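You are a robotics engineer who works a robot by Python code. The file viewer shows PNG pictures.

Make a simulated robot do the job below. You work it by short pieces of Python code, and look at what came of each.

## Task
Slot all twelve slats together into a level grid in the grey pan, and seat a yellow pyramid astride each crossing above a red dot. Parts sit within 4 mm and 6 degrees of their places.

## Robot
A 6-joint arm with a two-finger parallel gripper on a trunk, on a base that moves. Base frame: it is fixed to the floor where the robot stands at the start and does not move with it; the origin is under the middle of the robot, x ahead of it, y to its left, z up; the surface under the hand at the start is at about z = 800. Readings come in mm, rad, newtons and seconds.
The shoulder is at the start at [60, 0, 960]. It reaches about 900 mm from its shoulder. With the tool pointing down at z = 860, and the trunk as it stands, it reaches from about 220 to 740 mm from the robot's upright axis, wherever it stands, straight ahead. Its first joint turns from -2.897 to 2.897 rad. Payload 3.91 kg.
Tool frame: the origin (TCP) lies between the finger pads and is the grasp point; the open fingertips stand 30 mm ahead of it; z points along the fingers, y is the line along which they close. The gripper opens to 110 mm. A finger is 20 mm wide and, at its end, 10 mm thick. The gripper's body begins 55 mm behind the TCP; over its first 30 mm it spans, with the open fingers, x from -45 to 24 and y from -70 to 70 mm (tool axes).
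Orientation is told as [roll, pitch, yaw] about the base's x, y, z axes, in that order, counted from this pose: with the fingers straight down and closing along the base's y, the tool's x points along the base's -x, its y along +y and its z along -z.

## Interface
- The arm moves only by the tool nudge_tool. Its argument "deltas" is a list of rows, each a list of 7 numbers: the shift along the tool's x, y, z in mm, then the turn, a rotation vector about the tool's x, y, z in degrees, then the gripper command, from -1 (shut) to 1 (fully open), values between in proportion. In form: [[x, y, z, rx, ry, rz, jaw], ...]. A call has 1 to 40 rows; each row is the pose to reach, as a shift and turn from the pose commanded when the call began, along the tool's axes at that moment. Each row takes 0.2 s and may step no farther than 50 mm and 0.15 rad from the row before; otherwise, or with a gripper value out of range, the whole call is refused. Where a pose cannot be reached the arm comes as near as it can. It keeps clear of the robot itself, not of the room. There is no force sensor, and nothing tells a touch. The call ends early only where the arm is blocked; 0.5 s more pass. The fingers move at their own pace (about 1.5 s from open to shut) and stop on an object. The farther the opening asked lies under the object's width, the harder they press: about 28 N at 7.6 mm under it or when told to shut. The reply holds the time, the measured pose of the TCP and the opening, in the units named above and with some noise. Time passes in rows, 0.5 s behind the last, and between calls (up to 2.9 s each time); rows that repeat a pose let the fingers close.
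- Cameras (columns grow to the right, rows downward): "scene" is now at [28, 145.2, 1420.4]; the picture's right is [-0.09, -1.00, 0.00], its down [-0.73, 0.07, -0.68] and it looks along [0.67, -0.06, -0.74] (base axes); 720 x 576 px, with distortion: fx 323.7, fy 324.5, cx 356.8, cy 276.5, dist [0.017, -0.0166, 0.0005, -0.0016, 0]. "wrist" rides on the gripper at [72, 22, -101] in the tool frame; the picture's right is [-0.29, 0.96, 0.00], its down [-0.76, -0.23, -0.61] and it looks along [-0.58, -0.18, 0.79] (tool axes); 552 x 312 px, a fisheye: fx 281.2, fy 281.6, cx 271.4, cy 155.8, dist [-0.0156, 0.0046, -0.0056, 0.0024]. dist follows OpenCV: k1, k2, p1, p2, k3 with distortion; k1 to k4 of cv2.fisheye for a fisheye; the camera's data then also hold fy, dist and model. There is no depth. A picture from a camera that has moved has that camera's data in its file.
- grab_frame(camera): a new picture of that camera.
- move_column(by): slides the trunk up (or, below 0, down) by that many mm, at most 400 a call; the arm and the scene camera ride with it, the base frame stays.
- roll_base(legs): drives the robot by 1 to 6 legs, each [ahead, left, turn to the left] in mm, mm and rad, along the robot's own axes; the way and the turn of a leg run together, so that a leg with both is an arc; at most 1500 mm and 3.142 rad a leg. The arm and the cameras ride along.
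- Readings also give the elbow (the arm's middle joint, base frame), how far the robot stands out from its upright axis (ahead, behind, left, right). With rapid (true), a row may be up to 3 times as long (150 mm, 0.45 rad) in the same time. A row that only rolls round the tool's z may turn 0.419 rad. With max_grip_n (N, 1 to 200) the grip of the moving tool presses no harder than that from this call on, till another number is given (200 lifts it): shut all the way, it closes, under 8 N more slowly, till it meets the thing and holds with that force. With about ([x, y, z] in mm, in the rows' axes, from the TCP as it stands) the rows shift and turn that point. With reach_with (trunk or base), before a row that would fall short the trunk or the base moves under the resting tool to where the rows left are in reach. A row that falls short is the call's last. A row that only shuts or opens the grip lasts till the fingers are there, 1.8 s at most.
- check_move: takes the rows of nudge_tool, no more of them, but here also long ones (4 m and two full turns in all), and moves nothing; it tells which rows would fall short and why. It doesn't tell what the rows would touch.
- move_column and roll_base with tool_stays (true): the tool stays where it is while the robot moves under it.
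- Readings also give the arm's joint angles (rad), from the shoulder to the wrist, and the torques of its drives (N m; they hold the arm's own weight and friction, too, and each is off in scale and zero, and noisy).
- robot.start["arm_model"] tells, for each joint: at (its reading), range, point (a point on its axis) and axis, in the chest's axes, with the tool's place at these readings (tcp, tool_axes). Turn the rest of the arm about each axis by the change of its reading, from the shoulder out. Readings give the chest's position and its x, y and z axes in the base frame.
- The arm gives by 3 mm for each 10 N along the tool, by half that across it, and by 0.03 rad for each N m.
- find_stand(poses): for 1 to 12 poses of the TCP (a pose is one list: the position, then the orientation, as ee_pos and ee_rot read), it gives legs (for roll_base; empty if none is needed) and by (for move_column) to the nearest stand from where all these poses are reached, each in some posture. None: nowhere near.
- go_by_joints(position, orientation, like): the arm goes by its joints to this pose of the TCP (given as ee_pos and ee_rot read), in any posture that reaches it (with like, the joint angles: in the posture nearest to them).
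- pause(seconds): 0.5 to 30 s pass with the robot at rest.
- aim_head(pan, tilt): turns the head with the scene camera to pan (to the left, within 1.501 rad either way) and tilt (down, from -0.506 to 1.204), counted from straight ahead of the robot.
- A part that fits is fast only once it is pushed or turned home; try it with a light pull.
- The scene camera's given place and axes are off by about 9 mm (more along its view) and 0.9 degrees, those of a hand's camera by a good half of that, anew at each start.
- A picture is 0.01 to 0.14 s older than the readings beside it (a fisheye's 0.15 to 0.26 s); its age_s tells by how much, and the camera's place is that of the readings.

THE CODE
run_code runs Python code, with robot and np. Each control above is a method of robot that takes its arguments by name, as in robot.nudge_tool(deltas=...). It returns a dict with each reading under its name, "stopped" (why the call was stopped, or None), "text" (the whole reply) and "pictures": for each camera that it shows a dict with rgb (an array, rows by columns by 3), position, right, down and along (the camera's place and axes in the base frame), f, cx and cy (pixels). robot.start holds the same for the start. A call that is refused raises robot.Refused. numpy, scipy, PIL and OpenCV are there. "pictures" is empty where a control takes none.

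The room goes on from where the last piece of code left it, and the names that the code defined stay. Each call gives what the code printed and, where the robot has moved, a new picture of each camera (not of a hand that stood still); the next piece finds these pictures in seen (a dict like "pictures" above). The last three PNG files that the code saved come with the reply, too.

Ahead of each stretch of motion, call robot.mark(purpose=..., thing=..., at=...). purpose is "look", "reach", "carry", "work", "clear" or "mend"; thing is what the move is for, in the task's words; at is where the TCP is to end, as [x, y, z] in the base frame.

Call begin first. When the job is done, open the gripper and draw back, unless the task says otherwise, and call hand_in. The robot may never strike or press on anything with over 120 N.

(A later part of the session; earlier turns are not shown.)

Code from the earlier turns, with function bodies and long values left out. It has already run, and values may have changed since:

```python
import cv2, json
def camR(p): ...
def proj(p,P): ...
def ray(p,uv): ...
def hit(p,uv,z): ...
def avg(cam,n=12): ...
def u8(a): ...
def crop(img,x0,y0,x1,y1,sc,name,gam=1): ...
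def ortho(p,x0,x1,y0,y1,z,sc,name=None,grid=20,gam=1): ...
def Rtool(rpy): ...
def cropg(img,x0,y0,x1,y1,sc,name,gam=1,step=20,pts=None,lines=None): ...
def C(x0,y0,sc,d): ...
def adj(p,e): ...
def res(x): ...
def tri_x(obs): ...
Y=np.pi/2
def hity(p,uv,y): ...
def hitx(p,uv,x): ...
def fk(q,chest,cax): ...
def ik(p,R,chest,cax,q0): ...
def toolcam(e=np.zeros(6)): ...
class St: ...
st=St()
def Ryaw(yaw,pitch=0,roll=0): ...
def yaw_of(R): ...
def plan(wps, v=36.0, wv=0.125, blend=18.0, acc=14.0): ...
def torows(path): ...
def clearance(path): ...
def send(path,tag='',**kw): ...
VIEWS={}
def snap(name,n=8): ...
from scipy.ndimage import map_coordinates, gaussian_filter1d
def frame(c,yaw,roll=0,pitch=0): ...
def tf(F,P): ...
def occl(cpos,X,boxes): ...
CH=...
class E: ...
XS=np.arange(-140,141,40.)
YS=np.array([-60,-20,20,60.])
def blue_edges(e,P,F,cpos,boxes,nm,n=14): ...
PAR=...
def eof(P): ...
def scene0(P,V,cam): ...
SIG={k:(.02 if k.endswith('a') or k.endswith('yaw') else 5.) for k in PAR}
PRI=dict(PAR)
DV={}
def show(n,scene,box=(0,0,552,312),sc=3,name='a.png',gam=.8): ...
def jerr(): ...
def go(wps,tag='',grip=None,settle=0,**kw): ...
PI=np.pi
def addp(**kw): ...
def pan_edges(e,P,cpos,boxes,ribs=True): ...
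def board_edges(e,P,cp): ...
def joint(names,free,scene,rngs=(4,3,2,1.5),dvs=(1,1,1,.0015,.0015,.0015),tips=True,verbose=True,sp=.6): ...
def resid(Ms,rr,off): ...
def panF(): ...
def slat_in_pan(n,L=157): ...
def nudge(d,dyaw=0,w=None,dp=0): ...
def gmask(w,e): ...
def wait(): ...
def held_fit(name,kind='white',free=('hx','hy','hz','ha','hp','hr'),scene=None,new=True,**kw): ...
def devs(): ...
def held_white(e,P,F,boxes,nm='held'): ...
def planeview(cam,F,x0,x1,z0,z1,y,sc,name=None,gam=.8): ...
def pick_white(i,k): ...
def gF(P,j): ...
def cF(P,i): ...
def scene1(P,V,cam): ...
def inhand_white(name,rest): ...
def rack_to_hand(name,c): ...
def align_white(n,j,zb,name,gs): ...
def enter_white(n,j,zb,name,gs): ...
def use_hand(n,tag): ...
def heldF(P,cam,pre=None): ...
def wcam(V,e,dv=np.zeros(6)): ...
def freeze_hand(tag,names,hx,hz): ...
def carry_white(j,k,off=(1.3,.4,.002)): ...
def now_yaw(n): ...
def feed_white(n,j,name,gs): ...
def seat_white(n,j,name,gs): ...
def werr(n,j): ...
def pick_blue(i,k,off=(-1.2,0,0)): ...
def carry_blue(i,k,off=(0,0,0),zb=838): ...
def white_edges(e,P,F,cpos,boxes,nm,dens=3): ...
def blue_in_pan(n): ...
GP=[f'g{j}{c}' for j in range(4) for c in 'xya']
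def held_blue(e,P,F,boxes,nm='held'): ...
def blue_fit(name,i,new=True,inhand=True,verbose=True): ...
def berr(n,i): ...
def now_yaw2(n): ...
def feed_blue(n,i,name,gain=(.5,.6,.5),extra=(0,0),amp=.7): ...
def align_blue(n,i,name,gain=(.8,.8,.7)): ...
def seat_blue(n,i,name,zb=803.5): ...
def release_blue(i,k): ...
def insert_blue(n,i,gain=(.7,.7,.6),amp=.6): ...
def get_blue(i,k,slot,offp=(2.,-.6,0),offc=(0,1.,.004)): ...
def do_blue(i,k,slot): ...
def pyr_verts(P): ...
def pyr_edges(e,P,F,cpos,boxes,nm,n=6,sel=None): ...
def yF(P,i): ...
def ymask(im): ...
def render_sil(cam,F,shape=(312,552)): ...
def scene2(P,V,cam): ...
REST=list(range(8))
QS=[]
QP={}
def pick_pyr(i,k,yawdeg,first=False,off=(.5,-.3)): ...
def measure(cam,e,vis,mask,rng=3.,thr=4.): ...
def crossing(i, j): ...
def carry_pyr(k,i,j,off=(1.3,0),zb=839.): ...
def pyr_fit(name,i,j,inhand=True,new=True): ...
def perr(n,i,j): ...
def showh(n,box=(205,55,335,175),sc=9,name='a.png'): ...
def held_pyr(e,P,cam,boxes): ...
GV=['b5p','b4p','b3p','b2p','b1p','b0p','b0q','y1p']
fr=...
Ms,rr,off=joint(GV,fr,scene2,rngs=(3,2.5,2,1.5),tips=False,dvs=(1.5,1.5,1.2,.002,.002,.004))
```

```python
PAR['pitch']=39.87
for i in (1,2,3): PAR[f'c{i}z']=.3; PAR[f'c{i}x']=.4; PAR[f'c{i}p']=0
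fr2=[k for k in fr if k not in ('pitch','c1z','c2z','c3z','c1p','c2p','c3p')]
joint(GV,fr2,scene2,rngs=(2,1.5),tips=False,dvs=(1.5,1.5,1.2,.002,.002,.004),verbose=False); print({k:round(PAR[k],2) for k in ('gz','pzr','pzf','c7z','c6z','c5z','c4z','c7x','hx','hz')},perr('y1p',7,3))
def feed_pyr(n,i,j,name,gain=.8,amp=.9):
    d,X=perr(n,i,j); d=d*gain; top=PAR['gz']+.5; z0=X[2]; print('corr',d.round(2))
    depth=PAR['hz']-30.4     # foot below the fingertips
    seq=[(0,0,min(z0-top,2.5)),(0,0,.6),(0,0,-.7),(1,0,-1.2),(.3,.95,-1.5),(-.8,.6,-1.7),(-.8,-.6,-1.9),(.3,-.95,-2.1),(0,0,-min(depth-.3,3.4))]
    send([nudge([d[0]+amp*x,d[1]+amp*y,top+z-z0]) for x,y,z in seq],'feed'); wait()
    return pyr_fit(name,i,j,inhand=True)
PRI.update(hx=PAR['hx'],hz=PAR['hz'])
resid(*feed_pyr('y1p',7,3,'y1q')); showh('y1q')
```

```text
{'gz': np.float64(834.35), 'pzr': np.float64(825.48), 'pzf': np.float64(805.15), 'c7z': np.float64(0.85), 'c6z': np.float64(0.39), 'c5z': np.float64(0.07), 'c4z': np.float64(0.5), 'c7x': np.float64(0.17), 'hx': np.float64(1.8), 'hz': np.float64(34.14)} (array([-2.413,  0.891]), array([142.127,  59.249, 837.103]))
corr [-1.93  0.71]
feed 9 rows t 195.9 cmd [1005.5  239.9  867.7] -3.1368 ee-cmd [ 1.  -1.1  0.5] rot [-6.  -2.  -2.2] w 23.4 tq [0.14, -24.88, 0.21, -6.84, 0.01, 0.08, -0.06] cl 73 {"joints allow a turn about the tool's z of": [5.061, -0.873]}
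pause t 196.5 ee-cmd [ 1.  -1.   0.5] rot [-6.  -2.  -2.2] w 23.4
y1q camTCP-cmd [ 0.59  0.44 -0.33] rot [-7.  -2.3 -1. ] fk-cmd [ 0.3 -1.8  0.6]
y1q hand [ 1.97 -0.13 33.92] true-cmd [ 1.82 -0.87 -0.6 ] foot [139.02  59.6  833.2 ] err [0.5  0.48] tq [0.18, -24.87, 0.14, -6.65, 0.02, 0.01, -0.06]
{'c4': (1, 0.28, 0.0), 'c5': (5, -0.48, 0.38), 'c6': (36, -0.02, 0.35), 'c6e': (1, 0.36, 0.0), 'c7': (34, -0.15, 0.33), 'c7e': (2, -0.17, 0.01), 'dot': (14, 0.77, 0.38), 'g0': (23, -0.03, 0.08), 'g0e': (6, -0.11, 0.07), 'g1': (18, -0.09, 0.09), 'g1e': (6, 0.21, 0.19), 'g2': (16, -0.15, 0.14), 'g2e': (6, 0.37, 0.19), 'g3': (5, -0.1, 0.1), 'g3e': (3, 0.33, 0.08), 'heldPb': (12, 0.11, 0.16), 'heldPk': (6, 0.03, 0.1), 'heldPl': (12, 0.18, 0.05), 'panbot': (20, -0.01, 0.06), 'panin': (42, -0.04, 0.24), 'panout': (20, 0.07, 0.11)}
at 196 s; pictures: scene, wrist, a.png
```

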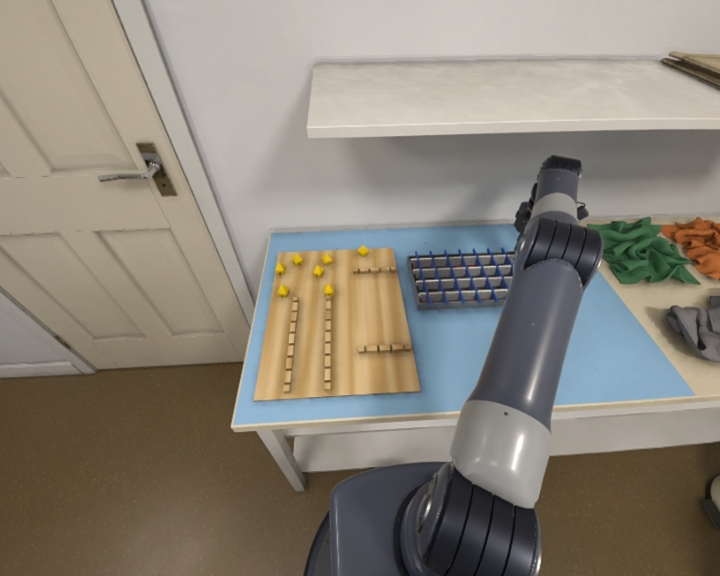

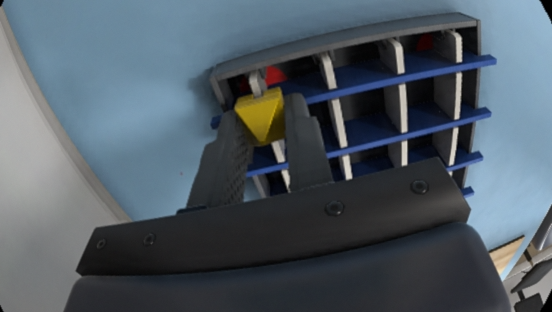

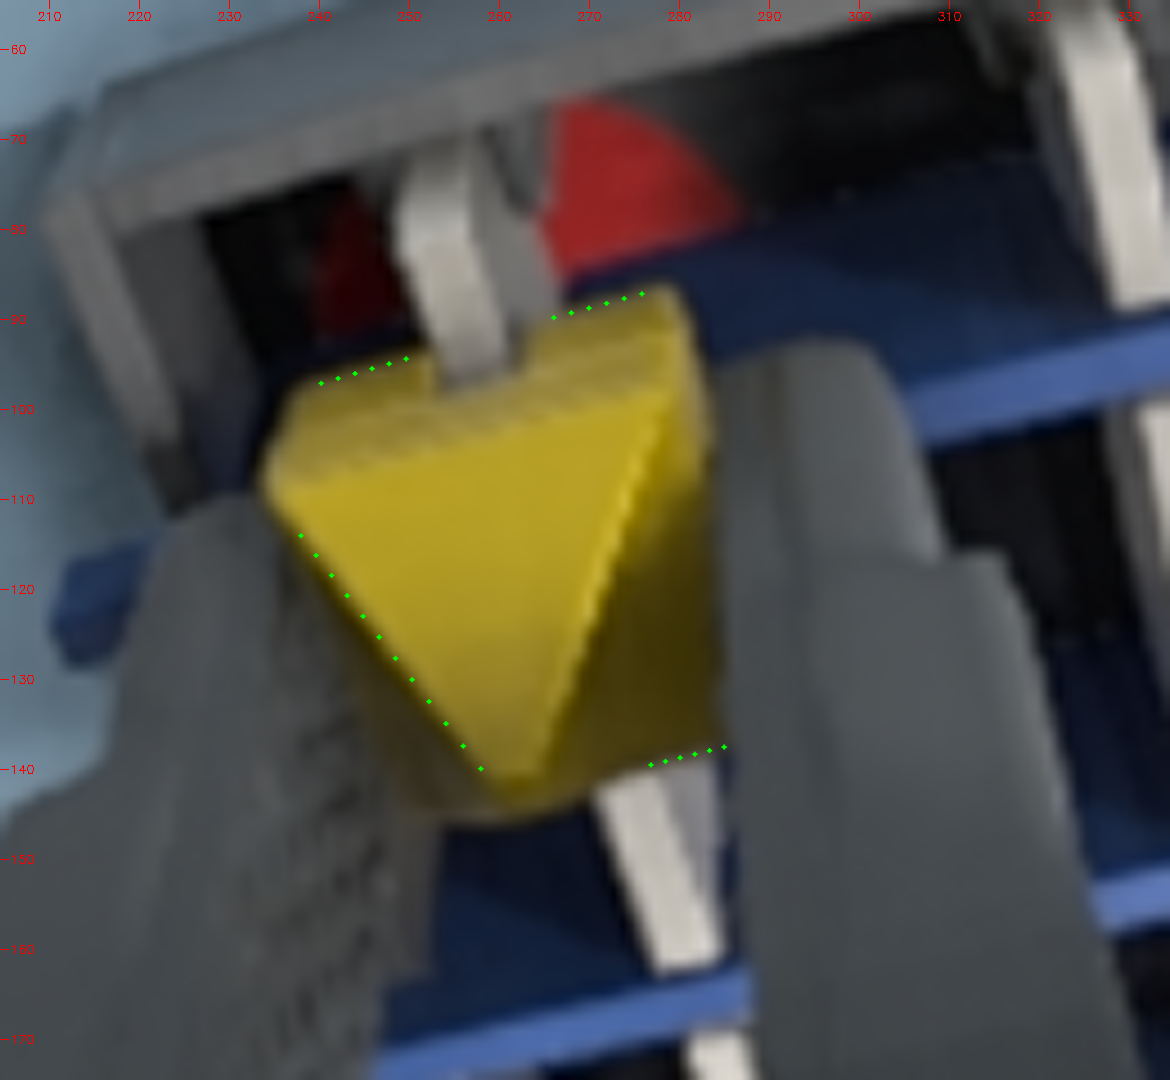

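```python
def qF(P,m):
    i,j=QP[m]; Fp=frame([P['px'],P['py'],0],P['pyaw']); k=P['pitch']/40
    return frame(tf(Fp,[XS[i]*k+P[f'q{m}x'],YS[j]*k+P[f'q{m}y'],P['gz']-7+P[f'q{m}z']]),P['pyaw']+P[f'q{m}a'])
def drop_pyr(n,k,i,j,look=True):
    d,X=perr(n,i,j); cam=wcam(VIEWS[n],eof(PAR),DV[n]); dz=min(PAR['gz']+.6+30.4-.5-cam['pt'][2],0)
    if dz<-.6: send([nudge([*(d*.5),dz])],'seat')
    robot.mark(purpose="clear",thing=f"yellow pyramid {k}",at=[*st.p[:2].round(1),888])
    send([nudge([0,0,0],w=31.)],'release')
    QP[k]=(i,j); c=crossing(i,j)-np.array([XS[i],YS[j]])*PAR['pitch']/40; addp(**{f'q{k}x':(c[0],.6),f'q{k}y':(c[1],.6),f'q{k}z':(.6,3),f'q{k}a':(0,.05)})
    if look:
        wait(); hs=(PAR['hx'],PAR['hz']); SIG.update(hx=3,hy=2,hz=4); PAR['hz']+=2.5; PRI['hz']=PAR['hz']
        o=pyr_fit(n+'r',i,j); SIG.update(hx=.6,hy=.1,hz=.3); resid(*o)
    QS.append(k)
drop_pyr('y1q',1,7,3); showh('y1qr')
```

```text
seat 1 rows t 196.9 cmd [1005.7  240.1  865.5] -3.1368 ee-cmd [ 1.1 -1.3  2.5] rot [-3.  -5.  -4.2] w 23.4 tq [-1.26, -20.99, 0.14, -4.68, 0.21, -0.06, 0.0] cl 78 {"joints allow a turn about the tool's z of": [5.061, -0.873]}
release 1 rows t 197.6 cmd [1005.7  240.1  865.5] -3.1368 ee-cmd [ 1.3 -1.1  2.4] rot [-2.   1.  -1.2] w 31.4 tq [-0.83, -22.3, 0.12, -5.41, 0.17, 0.12, -0.01] cl 78 {"joints allow a turn about the tool's z of": [5.061, -0.873]}
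pause t 198.1 ee-cmd [ 1.2 -1.1  2.4] rot [-2.   1.  -1.2] w 31.4
y1qr camTCP-cmd [0.23 1.43 1.31] rot [-1.3  2.6 -4.6] fk-cmd [-0.2 -1.   2.8]
y1qr hand [ 2.99 -1.39 38.13] true-cmd [ 1.94 -0.42  1.52] foot [140.26  61.68 828.83] err [-0.36 -1.65] tq [-0.25, -22.12, 0.18, -5.2, 0.18, 0.0, -0.07]
{'c4': (1, 0.32, 0.0), 'c5': (6, -0.09, 0.13), 'c6': (37, 0.01, 0.31), 'c6e': (1, 0.56, 0.0), 'c7': (32, -0.09, 0.25), 'c7e': (1, -0.46, 0.0), 'dot': (15, 0.81, 0.57), 'g0': (24, 0.02, 0.08), 'g0e': (6, -0.26, 0.06), 'g1': (18, -0.07, 0.11), 'g1e': (6, 0.03, 0.02), 'g2': (12, -0.09, 0.14), 'g2e': (3, 0.17, 0.03), 'g3': (10, -0.05, 0.11), 'g3e': (3, 0.27, 0.08), 'heldPb': (6, -0.01, 0.66), 'heldPk': (6, -0.03, 0.09), 'heldPl': (4, 0.55, 0.9), 'panbot': (20, 0.1, 0.05), 'panin': (44, -0.01, 0.2), 'panout': (20, 0.08, 0.12)}
at 198 s; pictures: scene, wrist, a.png
```

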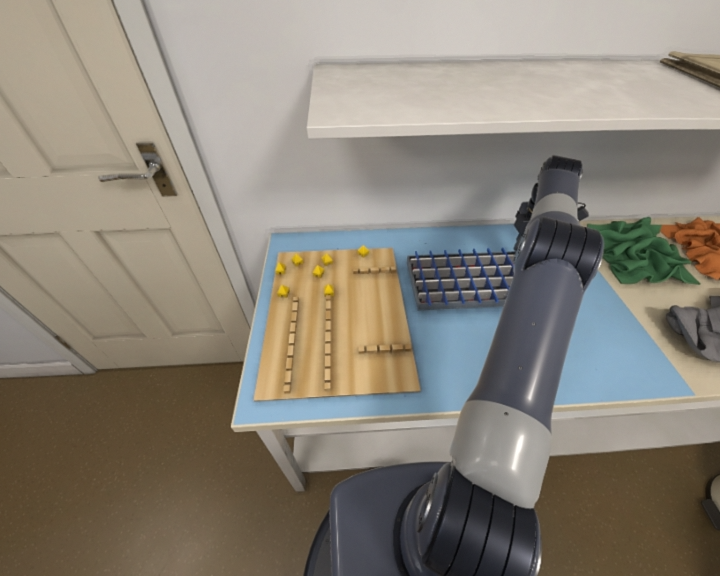

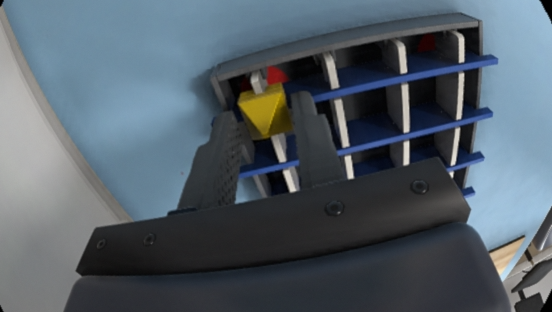

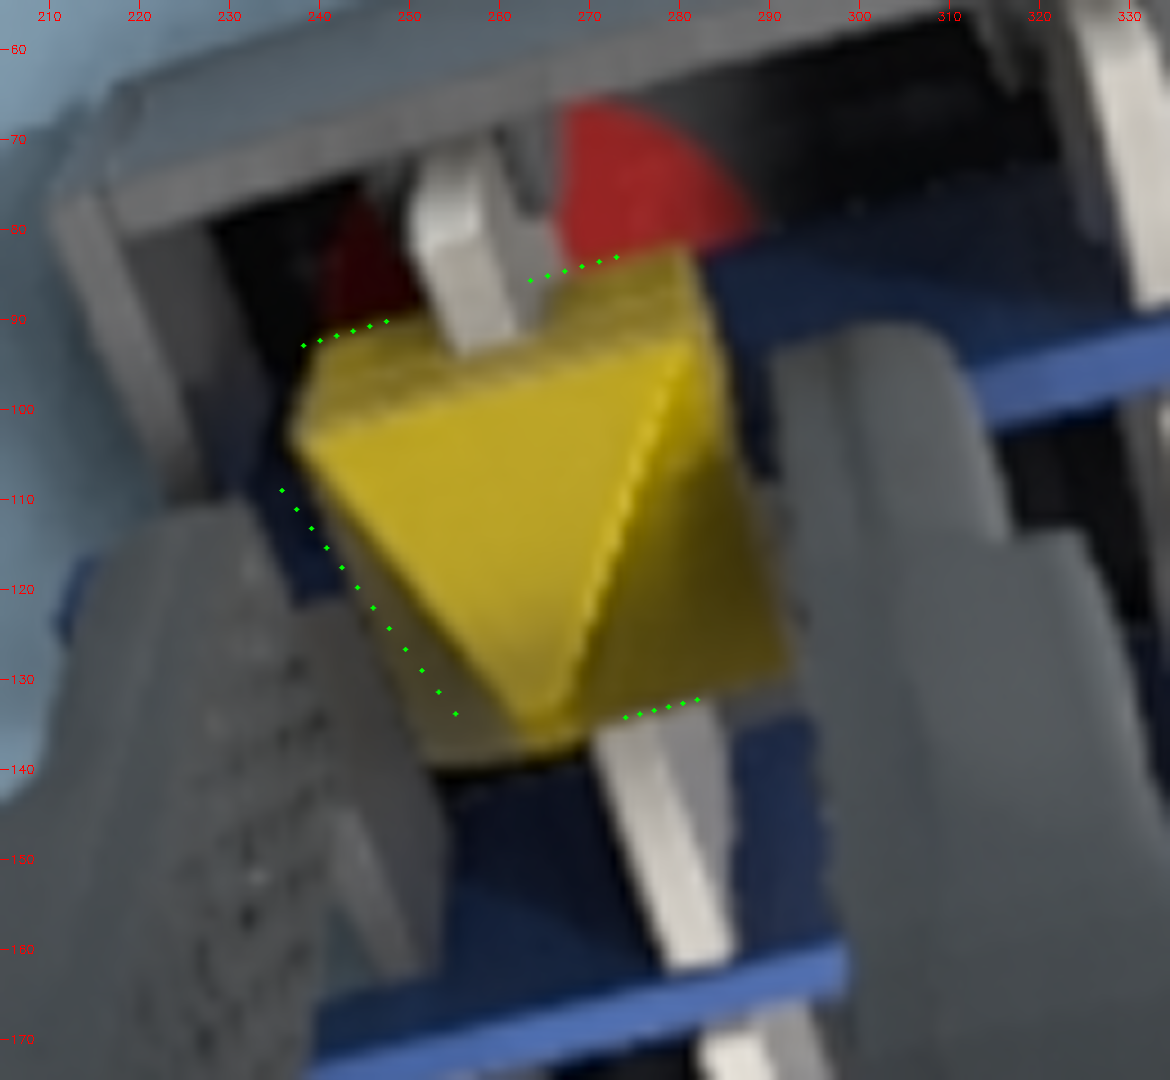

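```python
def pick_pyr(i,k,yawdeg,off=(-.3,-.8)):
    a=PAR[f'y{i}a']; yaw=a+np.round((np.radians(yawdeg)-a)/Y)*Y; x,y=PAR[f'y{i}x']-off[0],PAR[f'y{i}y']-off[1]
    robot.mark(purpose="reach",thing=f"yellow pyramid {k}",at=[x,y,841])
    up=nudge([0,0,888-st.p[2]])
    go([(up[0],Ryaw(yaw_of(st.R)),st.w,22),([x,y,882],Ryaw(yaw),34),([x,y,841.2],Ryaw(yaw),34,14)],f'to y{i}',blend=10,wv=.14,v=45,grip=0)
    n=f'y{i}g'; V=snap(n,8); V.update(whites=[],blues=[],pyr=[m for m in REST],nopan=True,w=30); V['yi']=i
    joint([n],[],scene2,rngs=(6,4,3,2),tips=False,dvs=(1.5,1.5,1.2,.002,.002,.005))
    cam=wcam(V,eof(PAR),DV[n]); h=(yF(PAR,i)[0]-cam['pt'])@cam['Rt']; print('foot in hand',h.round(2),'width',st.r['width'])
    PAR.update(hx=h[0],hz=h[2]-.2,hy=-.1,ha=0,hp=0,hr=0); PRI.update(hx=h[0],hz=h[2]-.2,hy=-.05); REST.remove(i); SIG.update(hx=1.5,hy=.1,hz=.5)
    assert 22<st.r['width']<24.6
    return n
def bring(i,k,yawdeg,ci,cj,off=(1.8,-.8)):
    n=pick_pyr(i,k,yawdeg); carry_pyr(k,ci,cj,off,zb=839.5); o=pyr_fit(f'y{i}p',ci,cj); resid(*o); PRI.update(hx=PAR['hx'],hz=PAR['hz']); SIG.update(hx=.6,hz=.3); return f'y{i}p'
n=bring(0,2,220,7,0); showh(n); show(n,scene2,name='b.png')
```

```text
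to y0 17 rows t 202.2 cmd [586.2 301.1 841.2] -2.449 ee-cmd [ 1.8  0.7 -2.1] rot [ 2.7 -1.7  2. ] w 23.5 tq [0.36, -23.04, 0.21, -6.45, 0.04, 0.1, -0.08] cl 29 {"joints allow a turn about the tool's z of": [5.061, -0.873]}
y0g camTCP-cmd [ 0.23 -0.17 -2.4 ] rot [ 1.7 -0.9  0.2] fk-cmd [ 0.4 -1.3 -0.1]
y0g 39 med|r| 0.13 dv [-0.1 -1.1  0.4 -1.4  0.   1.3] true-cmd [ 0.12 -1.28 -2.04] [ 0.3 -0.8  1.5] sd [0.21 0.18 0.33 1.19 1.97 1.71]
foot in hand [-0.04 -0.65 35.44] width 23.5
carry 17 rows t 206.0 cmd [1009.3  120.3  874.7] -3.1368 ee-cmd [ 1.  -0.5  0.9] rot [ 0.  -5.  -4.2] w 23.2 tq [-0.21, -20.27, 0.14, -5.67, 0.01, -0.08, -0.02] cl 20 {"joints allow a turn about the tool's z of": [5.061, -0.698]}
pause t 206.5 ee-cmd [ 0.7 -0.5  0.9] rot [ 0.  -5.  -4.2] w 23.2
y0p camTCP-cmd [1.52 0.41 0.42] rot [-1.5 -3.1 -2.7] fk-cmd [ 0.4 -1.4  0.9]
y0p hand [ 0.3  -0.09 34.87] true-cmd [ 2.93 -0.32  0.58] foot [141.83 -59.32 840.44] err [-1.59 -0.44] tq [0.2, -20.8, 0.16, -6.06, 0.03, 0.01, -0.06]
{'c6': (23, -0.03, 0.15), 'c7': (23, -0.1, 0.36), 'dot': (15, 0.34, 0.35), 'g0': (2, -0.05, 0.03), 'g1': (4, 0.07, 0.06), 'g1e': (3, -0.05, 0.07), 'g2': (14, 0.1, 0.07), 'g2e': (6, 0.07, 0.13), 'g3': (14, 0.08, 0.12), 'g3e': (3, 0.08, 0.08), 'heldPb': (12, 0.09, 0.24), 'heldPk': (6, -0.0, 0.14), 'heldPl': (12, 0.08, 0.06), 'panbot': (20, 0.05, 0.11), 'panin': (27, -0.02, 0.3), 'panout': (9, -0.27, 0.17), 'q1': (17, -0.38, 0.92), 'q1b': (7, 1.49, 1.02)}
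at 207 s; pictures: scene, wrist, a.png, b.png
```

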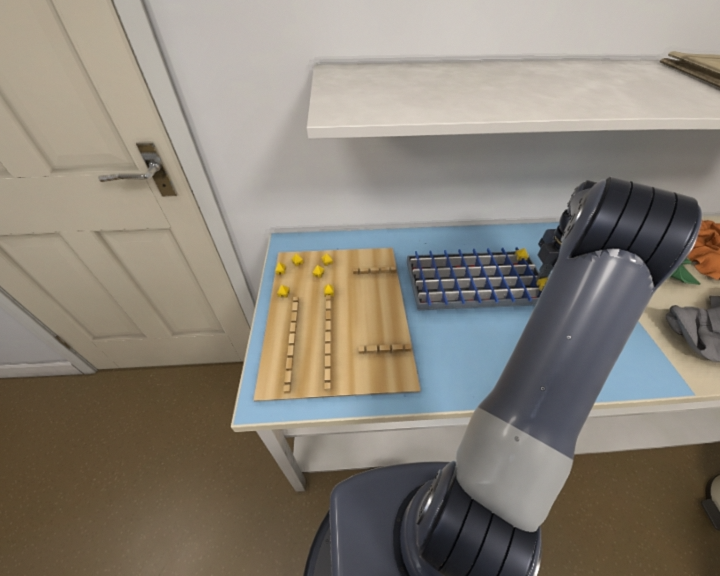

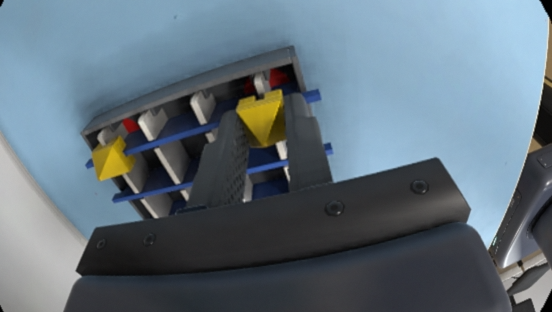

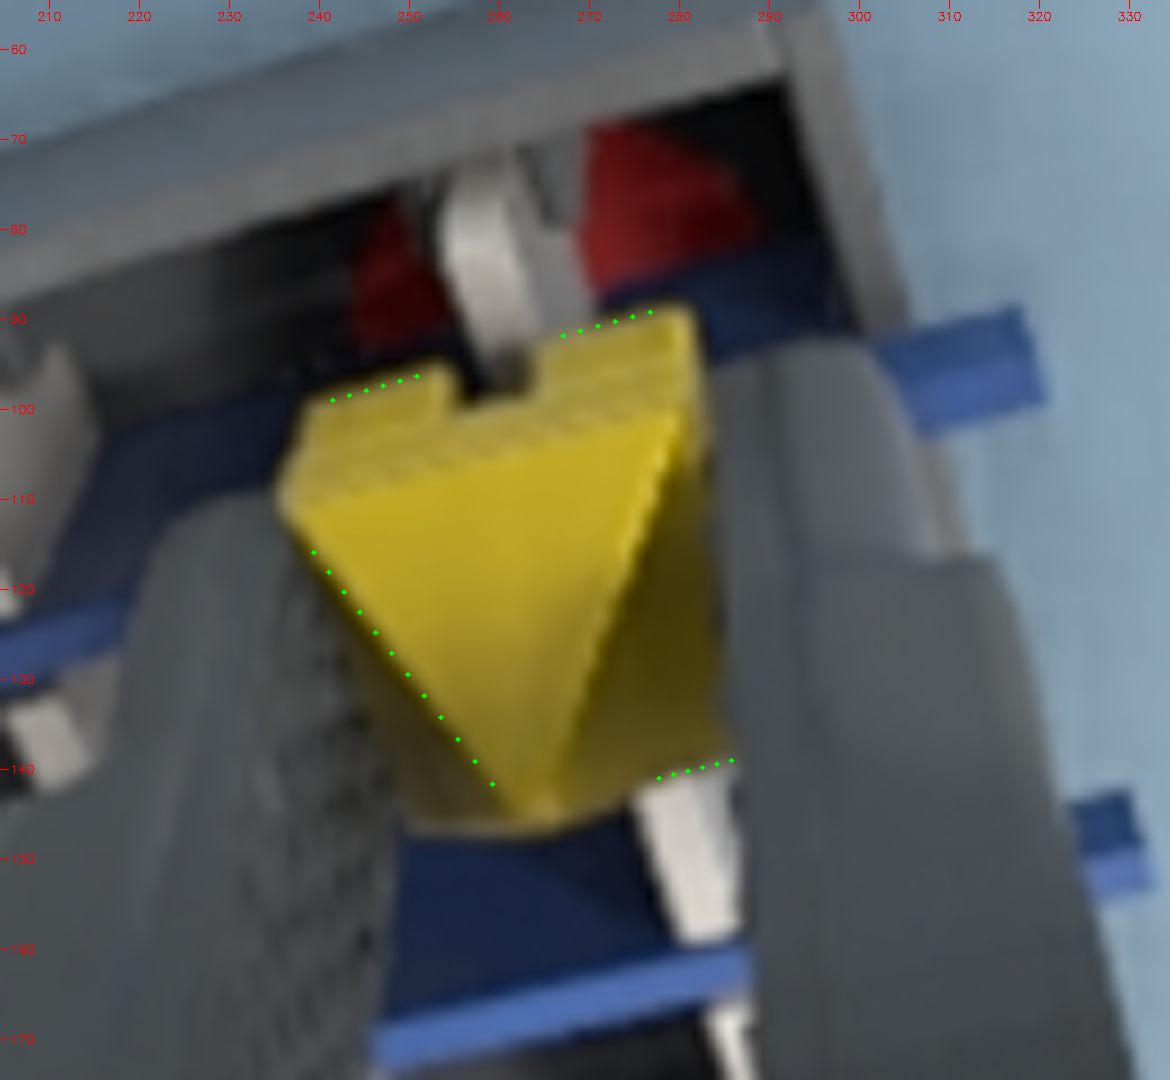

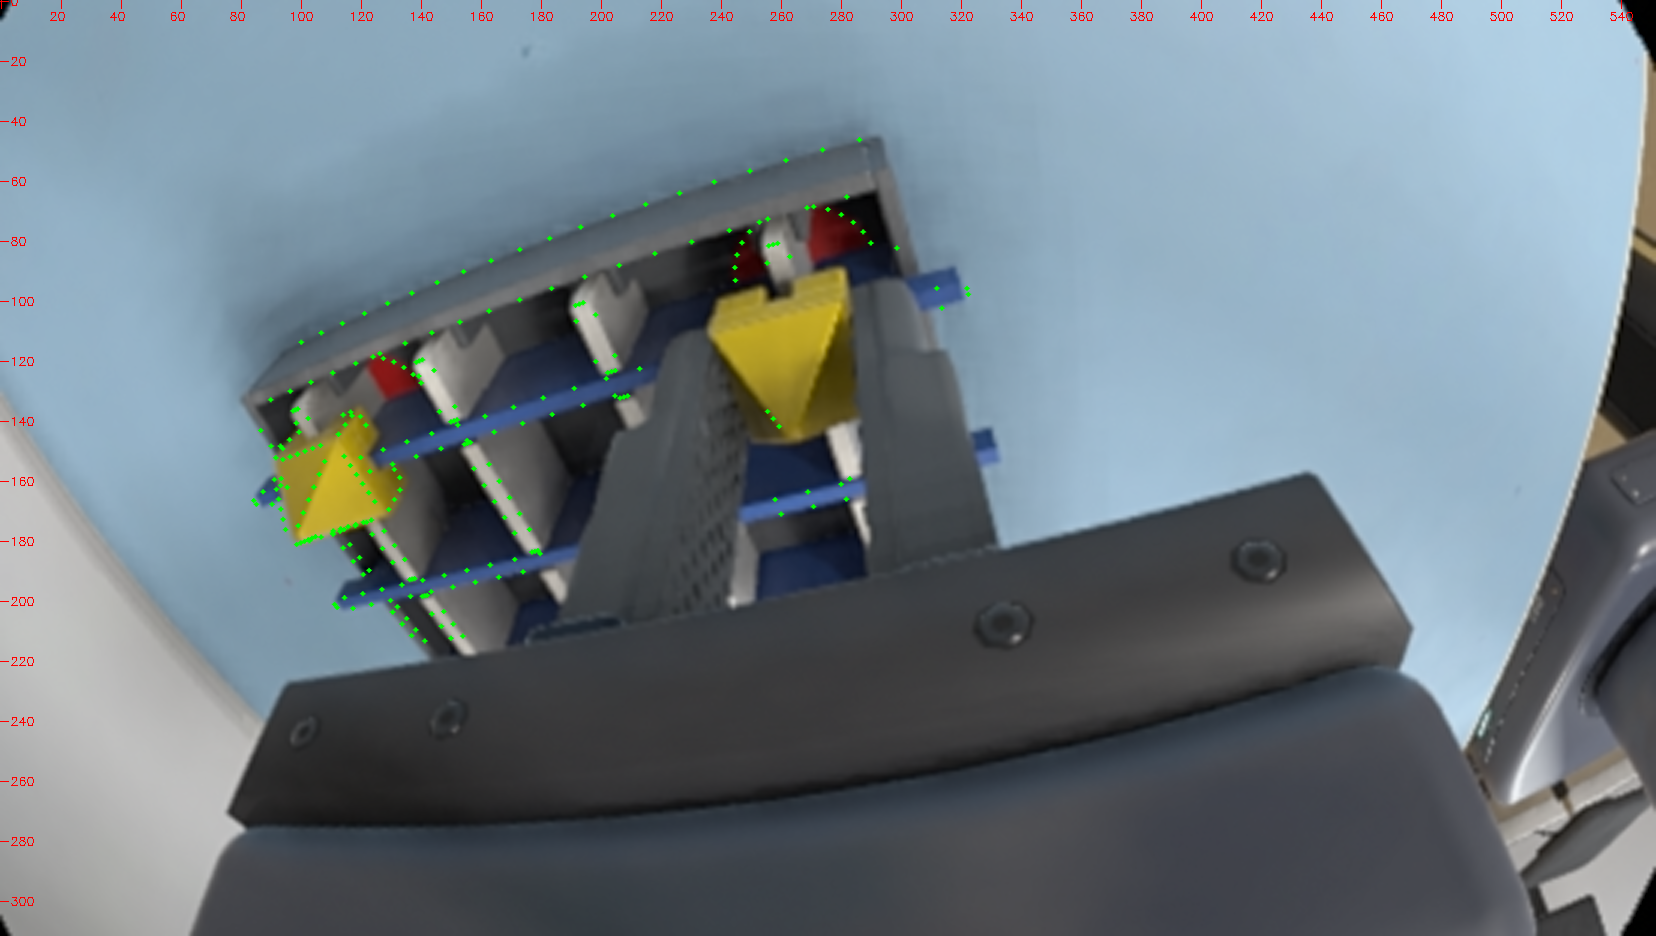

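```python
joint(['y0p'],['q1x','q1y','q1z','q1a'],scene2,rngs=(3,2,1.5),tips=False,dvs=(2,2,2,.002,.002,.008))
def feed_pyr(n,i,j,name,gain=.8,amp=.8):
    d,X=perr(n,i,j); d=d*gain; top=PAR['gz']+.6; z0=X[2]; print('corr',d.round(2))
    end=867.0-PAR['hz']-top
    seq=[(0,0,min(z0-top,3)),(0,0,.8),(0,0,-.6),(1,0,-1.1),(.3,.95,-1.4),(-.8,.6,-1.6),(-.8,-.6,-1.8),(.3,-.95,-2.0),(0,0,end)]
    send([nudge([d[0]+amp*x,d[1]+amp*y,top+z-z0]) for x,y,z in seq],'feed'); wait()
    return pyr_fit(name,i,j,inhand=True)
def drop_pyr(n,k,i,j):
    d,X=perr(n,i,j); cam=wcam(VIEWS[n],eof(PAR),DV[n]); dz=min(866.6-cam['pt'][2],0)
    if dz<-1.2: send([nudge([*(d*.5),dz])],'seat')
    robot.mark(purpose="clear",thing=f"yellow pyramid {k}",at=[*st.p[:2].round(1),888])
    send([nudge([0,0,0],w=31.)],'release')
    QP[k]=(i,j); c=crossing(i,j)-np.array([XS[i],YS[j]])*PAR['pitch']/40; addp(**{f'q{k}x':(c[0],.6),f'q{k}y':(c[1],.6),f'q{k}z':(.6,3),f'q{k}a':(0,.05)}); QS.append(k)
resid(*feed_pyr('y0p',7,0,'y0q')); showh('y0q')
```

```text
q1x -0.47±0.29, q1y -0.15±0.49, q1z -0.59±0.51, q1a -0.0176±0.0223
y0p 219 med|r| 0.12 dv [ 1.4 -0.7  0.1 -0.6 -0.3  2.5] true-cmd [ 2.93 -0.31  0.53] [-2.1 -3.4 -0.2] sd [0.15 0.15 0.25 1.52 1.63 1.18]
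corr [-1.26 -0.36]
feed 9 rows t 208.4 cmd [1008.1  119.9  866.5] -3.1368 ee-cmd [ 2.9 -0.8  1. ] rot [ 0.  -5.  -2.2] w 23.2 tq [0.87, -18.76, 0.16, -5.49, -0.08, 0.09, -0.08] cl 67 {"joints allow a turn about the tool's z of": [5.061, -0.698]}
pause t 208.9 ee-cmd [ 2.9 -0.8  1. ] rot [ 0.  -5.  -2.2] w 23.2
y0q camTCP-cmd [1.85 0.36 1.33] rot [-1.5 -3.8 -2.7] fk-cmd [ 1.3 -1.2  1.5]
y0q hand [ 0.12 -0.07 34.83] true-cmd [ 2.89 -0.54  0.96] foot [140.37 -59.93 832.59] err [0.32 0.09] tq [0.8, -19.11, 0.08, -5.01, -0.16, 0.07, -0.05]
{'c6': (24, -0.0, 0.3), 'c7': (22, -0.1, 0.26), 'c7e': (1, 1.55, 0.0), 'dot': (13, 0.4, 0.37), 'g0': (3, -0.04, 0.03), 'g0e': (1, -0.54, 0.0), 'g1': (4, -0.04, 0.06), 'g1e': (3, -0.18, 0.1), 'g2': (14, 0.08, 0.1), 'g2e': (6, -0.04, 0.09), 'g3': (10, 0.09, 0.07), 'g3e': (3, 0.18, 0.02), 'heldPb': (12, -0.04, 0.22), 'heldPk': (6, -0.09, 0.12), 'heldPl': (12, 0.04, 0.08), 'panbot': (20, 0.11, 0.13), 'panin': (26, 0.06, 0.26), 'panout': (8, -0.17, 0.1), 'q1': (18, 0.14, 0.25), 'q1b': (6, 0.12, 0.38)}
at 209 s; pictures: scene, wrist, a.png
```

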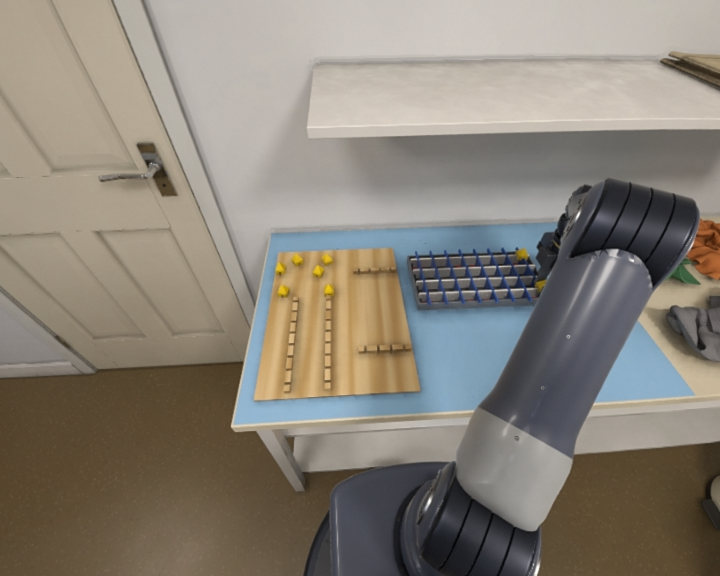

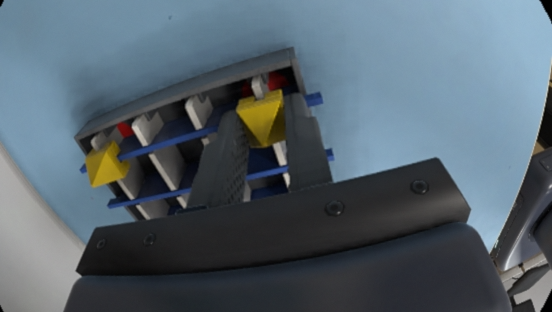

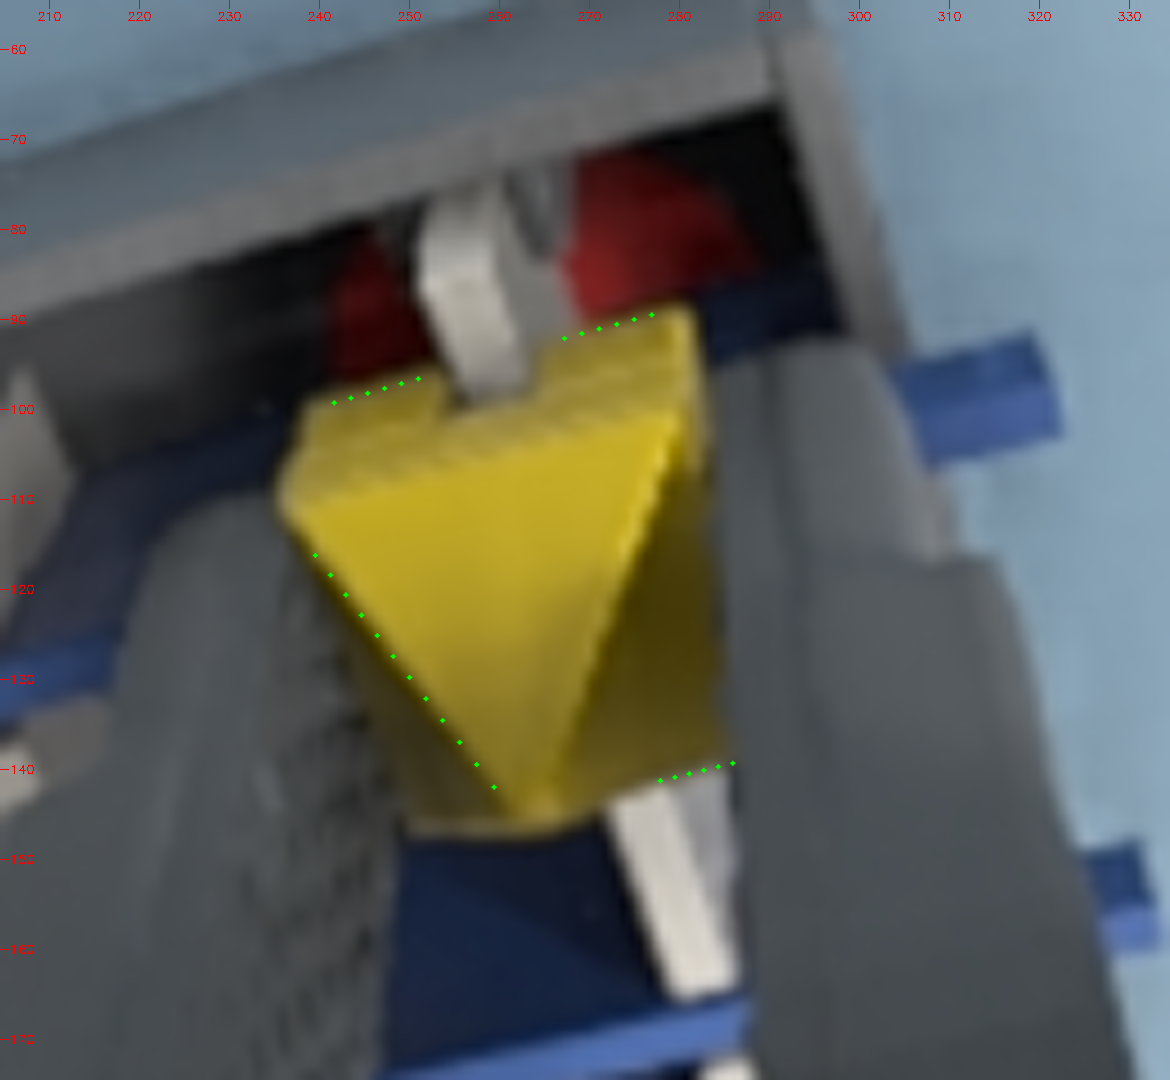

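```python
drop_pyr('y0q',2,7,0)
def pick_pyr(i,k,yawdeg,off=(-.3,-1.),z=842.2):
    a=PAR[f'y{i}a']; yaw=a+np.round((np.radians(yawdeg)-a)/Y)*Y; x,y=PAR[f'y{i}x']-off[0],PAR[f'y{i}y']-off[1]
    robot.mark(purpose="reach",thing=f"yellow pyramid {k}",at=[x,y,z])
    up=nudge([0,0,888-st.p[2]])
    go([(up[0],Ryaw(yaw_of(st.R)),st.w,22),([x,y,882],Ryaw(yaw),34),([x,y,z],Ryaw(yaw),34,14)],f'to y{i}',blend=10,wv=.14,v=45,grip=0)
    n=f'y{i}g'; V=snap(n,8); V.update(whites=[],blues=[],pyr=[m for m in REST],nopan=True,w=30); V['yi']=i
    joint([n],[],scene2,rngs=(6,4,3,2),tips=False,dvs=(1.5,1.5,1.2,.002,.002,.005))
    cam=wcam(V,eof(PAR),DV[n]); h=(yF(PAR,i)[0]-cam['pt'])@cam['Rt']; print('foot in hand',h.round(2),'width',st.r['width'])
    PAR.update(hx=h[0],hz=h[2]-.4,hy=-.1,ha=0,hp=0,hr=0); PRI.update(hx=h[0],hz=h[2]-.4,hy=-.05); REST.remove(i); SIG.update(hx=1.5,hy=.1,hz=.5)
    assert 22<st.r['width']<24.6
    return n
n=bring(3,3,160,4,3,off=(1.8,0)); showh(n)
joint([n],['q2x','q2y','q2z','q2a'],scene2,rngs=(3,2,1.5),tips=False,dvs=(2,2,2,.002,.002,.008));
```

```text
release 1 rows t 209.5 cmd [1008.1  119.9  866.5] -3.1368 ee-cmd [ 3.1 -1.3  0.9] rot [ 0.  -5.  -2.2] w 31.4 tq [0.49, -17.88, 0.19, -4.91, -0.07, -0.03, -0.04] cl 70 {"joints allow a turn about the tool's z of": [5.061, -0.698]}
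to y3 20 rows t 214.6 cmd [462.1 228.6 842.2] 2.7453 ee-cmd [-0.5 -1.5  0.7] rot [-1.9 -4.6  1.7] w 23.4 tq [0.21, -22.14, 0.17, -5.85, 0.05, 0.05, -0.06] cl 24 {"joints allow a turn about the tool's z of": [3.84, -2.094]}
y3g camTCP-cmd [-0.21 -0.67  0.24] rot [-3.4 -5.   3. ] fk-cmd [ 0.3 -2.5  0.2]
y3g 82 med|r| 0.21 dv [ 0.1 -1.8 -0.3 -1.5  1.5  2.4] true-cmd [-0.11 -2.42 -0.01] [-4.9 -3.5  5.4] sd [0.1  0.14 0.15 1.55 1.43 1.24]
foot in hand [-0.91 -1.37 38.46] width 23.4
carry 16 rows t 218.9 cmd [889.6 238.9 877.6] -3.1368 ee-cmd [ 1.3 -0.7 -0.1] rot [-4.  -4.  -0.2] w 23.4 tq [0.02, -22.82, 0.17, -6.18, -0.03, -0.03, -0.02] cl 19 {"joints allow a turn about the tool's z of": [4.887, -1.047]}
pause t 219.4 ee-cmd [ 1.3 -0.7 -0.1] rot [-4.  -4.  -0.2] w 23.4
y3p camTCP-cmd [ 1.17  0.36 -0.29] rot [-3.  -1.   0.4] fk-cmd [ 1.1 -2.7  0.8]
y3p hand [-0.42 -0.1  37.59] true-cmd [ 2.48 -1.73  0.01] foot [ 21.42  58.34 839.98] err [-1.12  1.76] tq [0.32, -22.34, 0.13, -6.43, 0.02, 0.03, -0.05]
{'c2': (5, -0.23, 0.36), 'c3': (35, -0.08, 0.3), 'c4': (34, -0.08, 0.33), 'c5': (45, -0.16, 0.28), 'c5e': (4, -0.54, 0.78), 'dot': (23, 0.85, 0.33), 'g0': (28, -0.03, 0.1), 'g0e': (6, -0.44, 0.06), 'g1': (26, -0.05, 0.12), 'g1e': (9, -0.27, 0.14), 'g2': (24, -0.11, 0.14), 'g2e': (9, 0.14, 0.09), 'g3': (16, -0.1, 0.14), 'g3e': (6, 0.53, 0.04), 'heldPb': (12, 0.08, 0.1), 'heldPk': (6, 0.15, 0.09), 'heldPl': (12, 0.09, 0.07), 'panin': (40, -0.04, 0.23), 'panout': (23, 0.07, 0.31)}
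q2x 1.14±0.60, q2y -0.03±0.60, q2z 0.60±3.00, q2a 0.0000±0.0500
y3p 364 med|r| 0.13 dv [ 1.3 -2.1  0.3 -0.9 -0.4  1.1] true-cmd [ 2.47 -1.73  0.01] [-3.9 -1.4  1.5] sd [0.09 0.08 0.14 1.14 1.29 0.69]
at 219 s; pictures: scene, wrist, a.png
```

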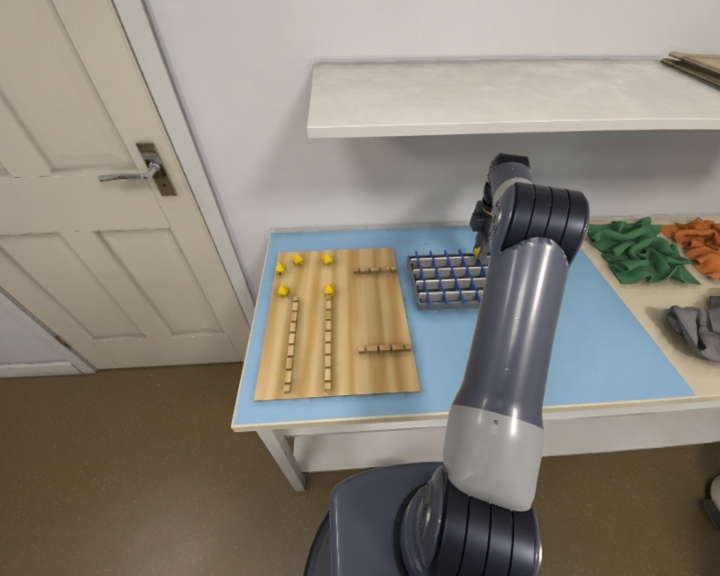

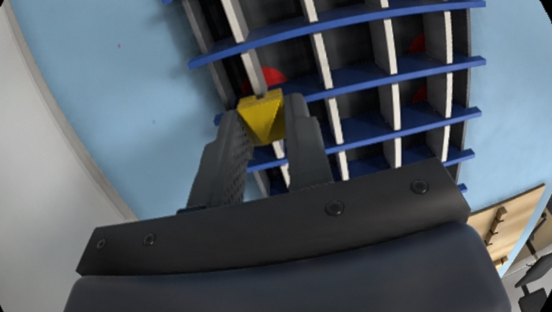

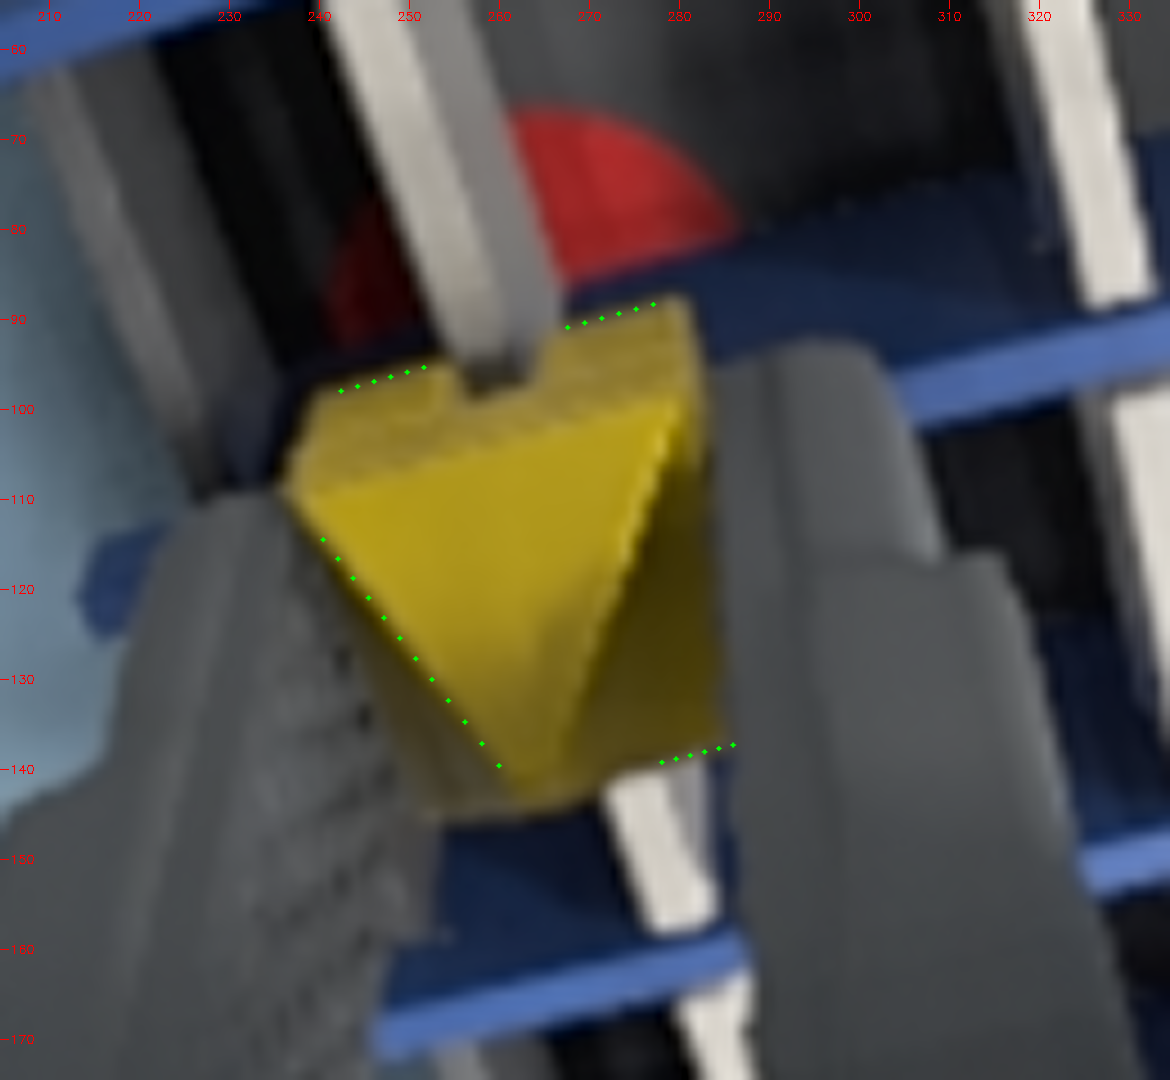

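```python
def feed_pyr(n,i,j,name,gain=.8,amp=.8):
    d,X=perr(n,i,j); d=d*gain; top=PAR['gz']+.6; z0=X[2]; print('corr',d.round(2))
    end=max(867.0-PAR['hz']-top,-4.3)
    seq=[(0,0,min(z0-top,3)),(0,0,.8),(0,0,-.6),(1,0,-1.1),(.3,.95,-1.4),(-.8,.6,-1.6),(-.8,-.6,-1.8),(.3,-.95,-2.0),(0,0,end)]
    send([nudge([d[0]+amp*x,d[1]+amp*y,top+z-z0]) for x,y,z in seq],'feed'); wait()
    return pyr_fit(name,i,j,inhand=True)
resid(*feed_pyr('y3p',4,3,'y3q')); showh('y3q')
```

```text
corr [-0.9   1.41]
feed 9 rows t 221.6 cmd [888.7 240.3 868.2] -3.1368 ee-cmd [ 0.8  1.1 -0.5] rot [-6.  -4.  -0.2] w 23.4 tq [0.61, -22.58, 0.19, -6.51, 0.09, -0.02, -0.1] cl 39 {"joints allow a turn about the tool's z of": [4.887, -1.047]}
pause t 222.1 ee-cmd [ 0.9  1.1 -0.3] rot [-3.  -3.  -1.2] w 23.4
y3q camTCP-cmd [ 0.81  1.01 -1.29] rot [-4.6 -2.4  0.3] fk-cmd [ 0.5 -1.   0.6]
y3q hand [-0.35 -0.08 37.52] true-cmd [ 2.   -0.26 -0.18] foot [ 20.14  61.16 830.53] err [ 0.2  -0.43] tq [0.14, -22.96, 0.13, -6.42, 0.04, -0.01, -0.06]
{'c1': (1, 0.07, 0.0), 'c2': (6, -0.08, 0.41), 'c2e': (2, 0.88, 0.03), 'c3': (35, -0.06, 0.3), 'c3e': (1, 0.89, 0.0), 'c4': (33, -0.09, 0.31), 'c4e': (2, 0.64, 0.01), 'c5': (45, -0.18, 0.26), 'c5e': (4, -0.52, 0.69), 'dot': (23, 0.71, 0.29), 'g0': (29, 0.02, 0.1), 'g0e': (6, -0.33, 0.09), 'g1': (24, -0.07, 0.14), 'g1e': (9, 0.07, 0.09), 'g2': (24, -0.18, 0.18), 'g2e': (9, 0.29, 0.06), 'g3': (16, -0.09, 0.11), 'g3e': (4, 0.67, 0.11), 'heldPb': (12, -0.23, 0.67), 'heldPk': (6, -0.03, 0.1), 'heldPl': (12, 0.07, 0.06), 'panin': (41, -0.05, 0.16), 'panout': (25, 0.07, 0.28)}
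at 222 s; pictures: scene, wrist, a.png
```

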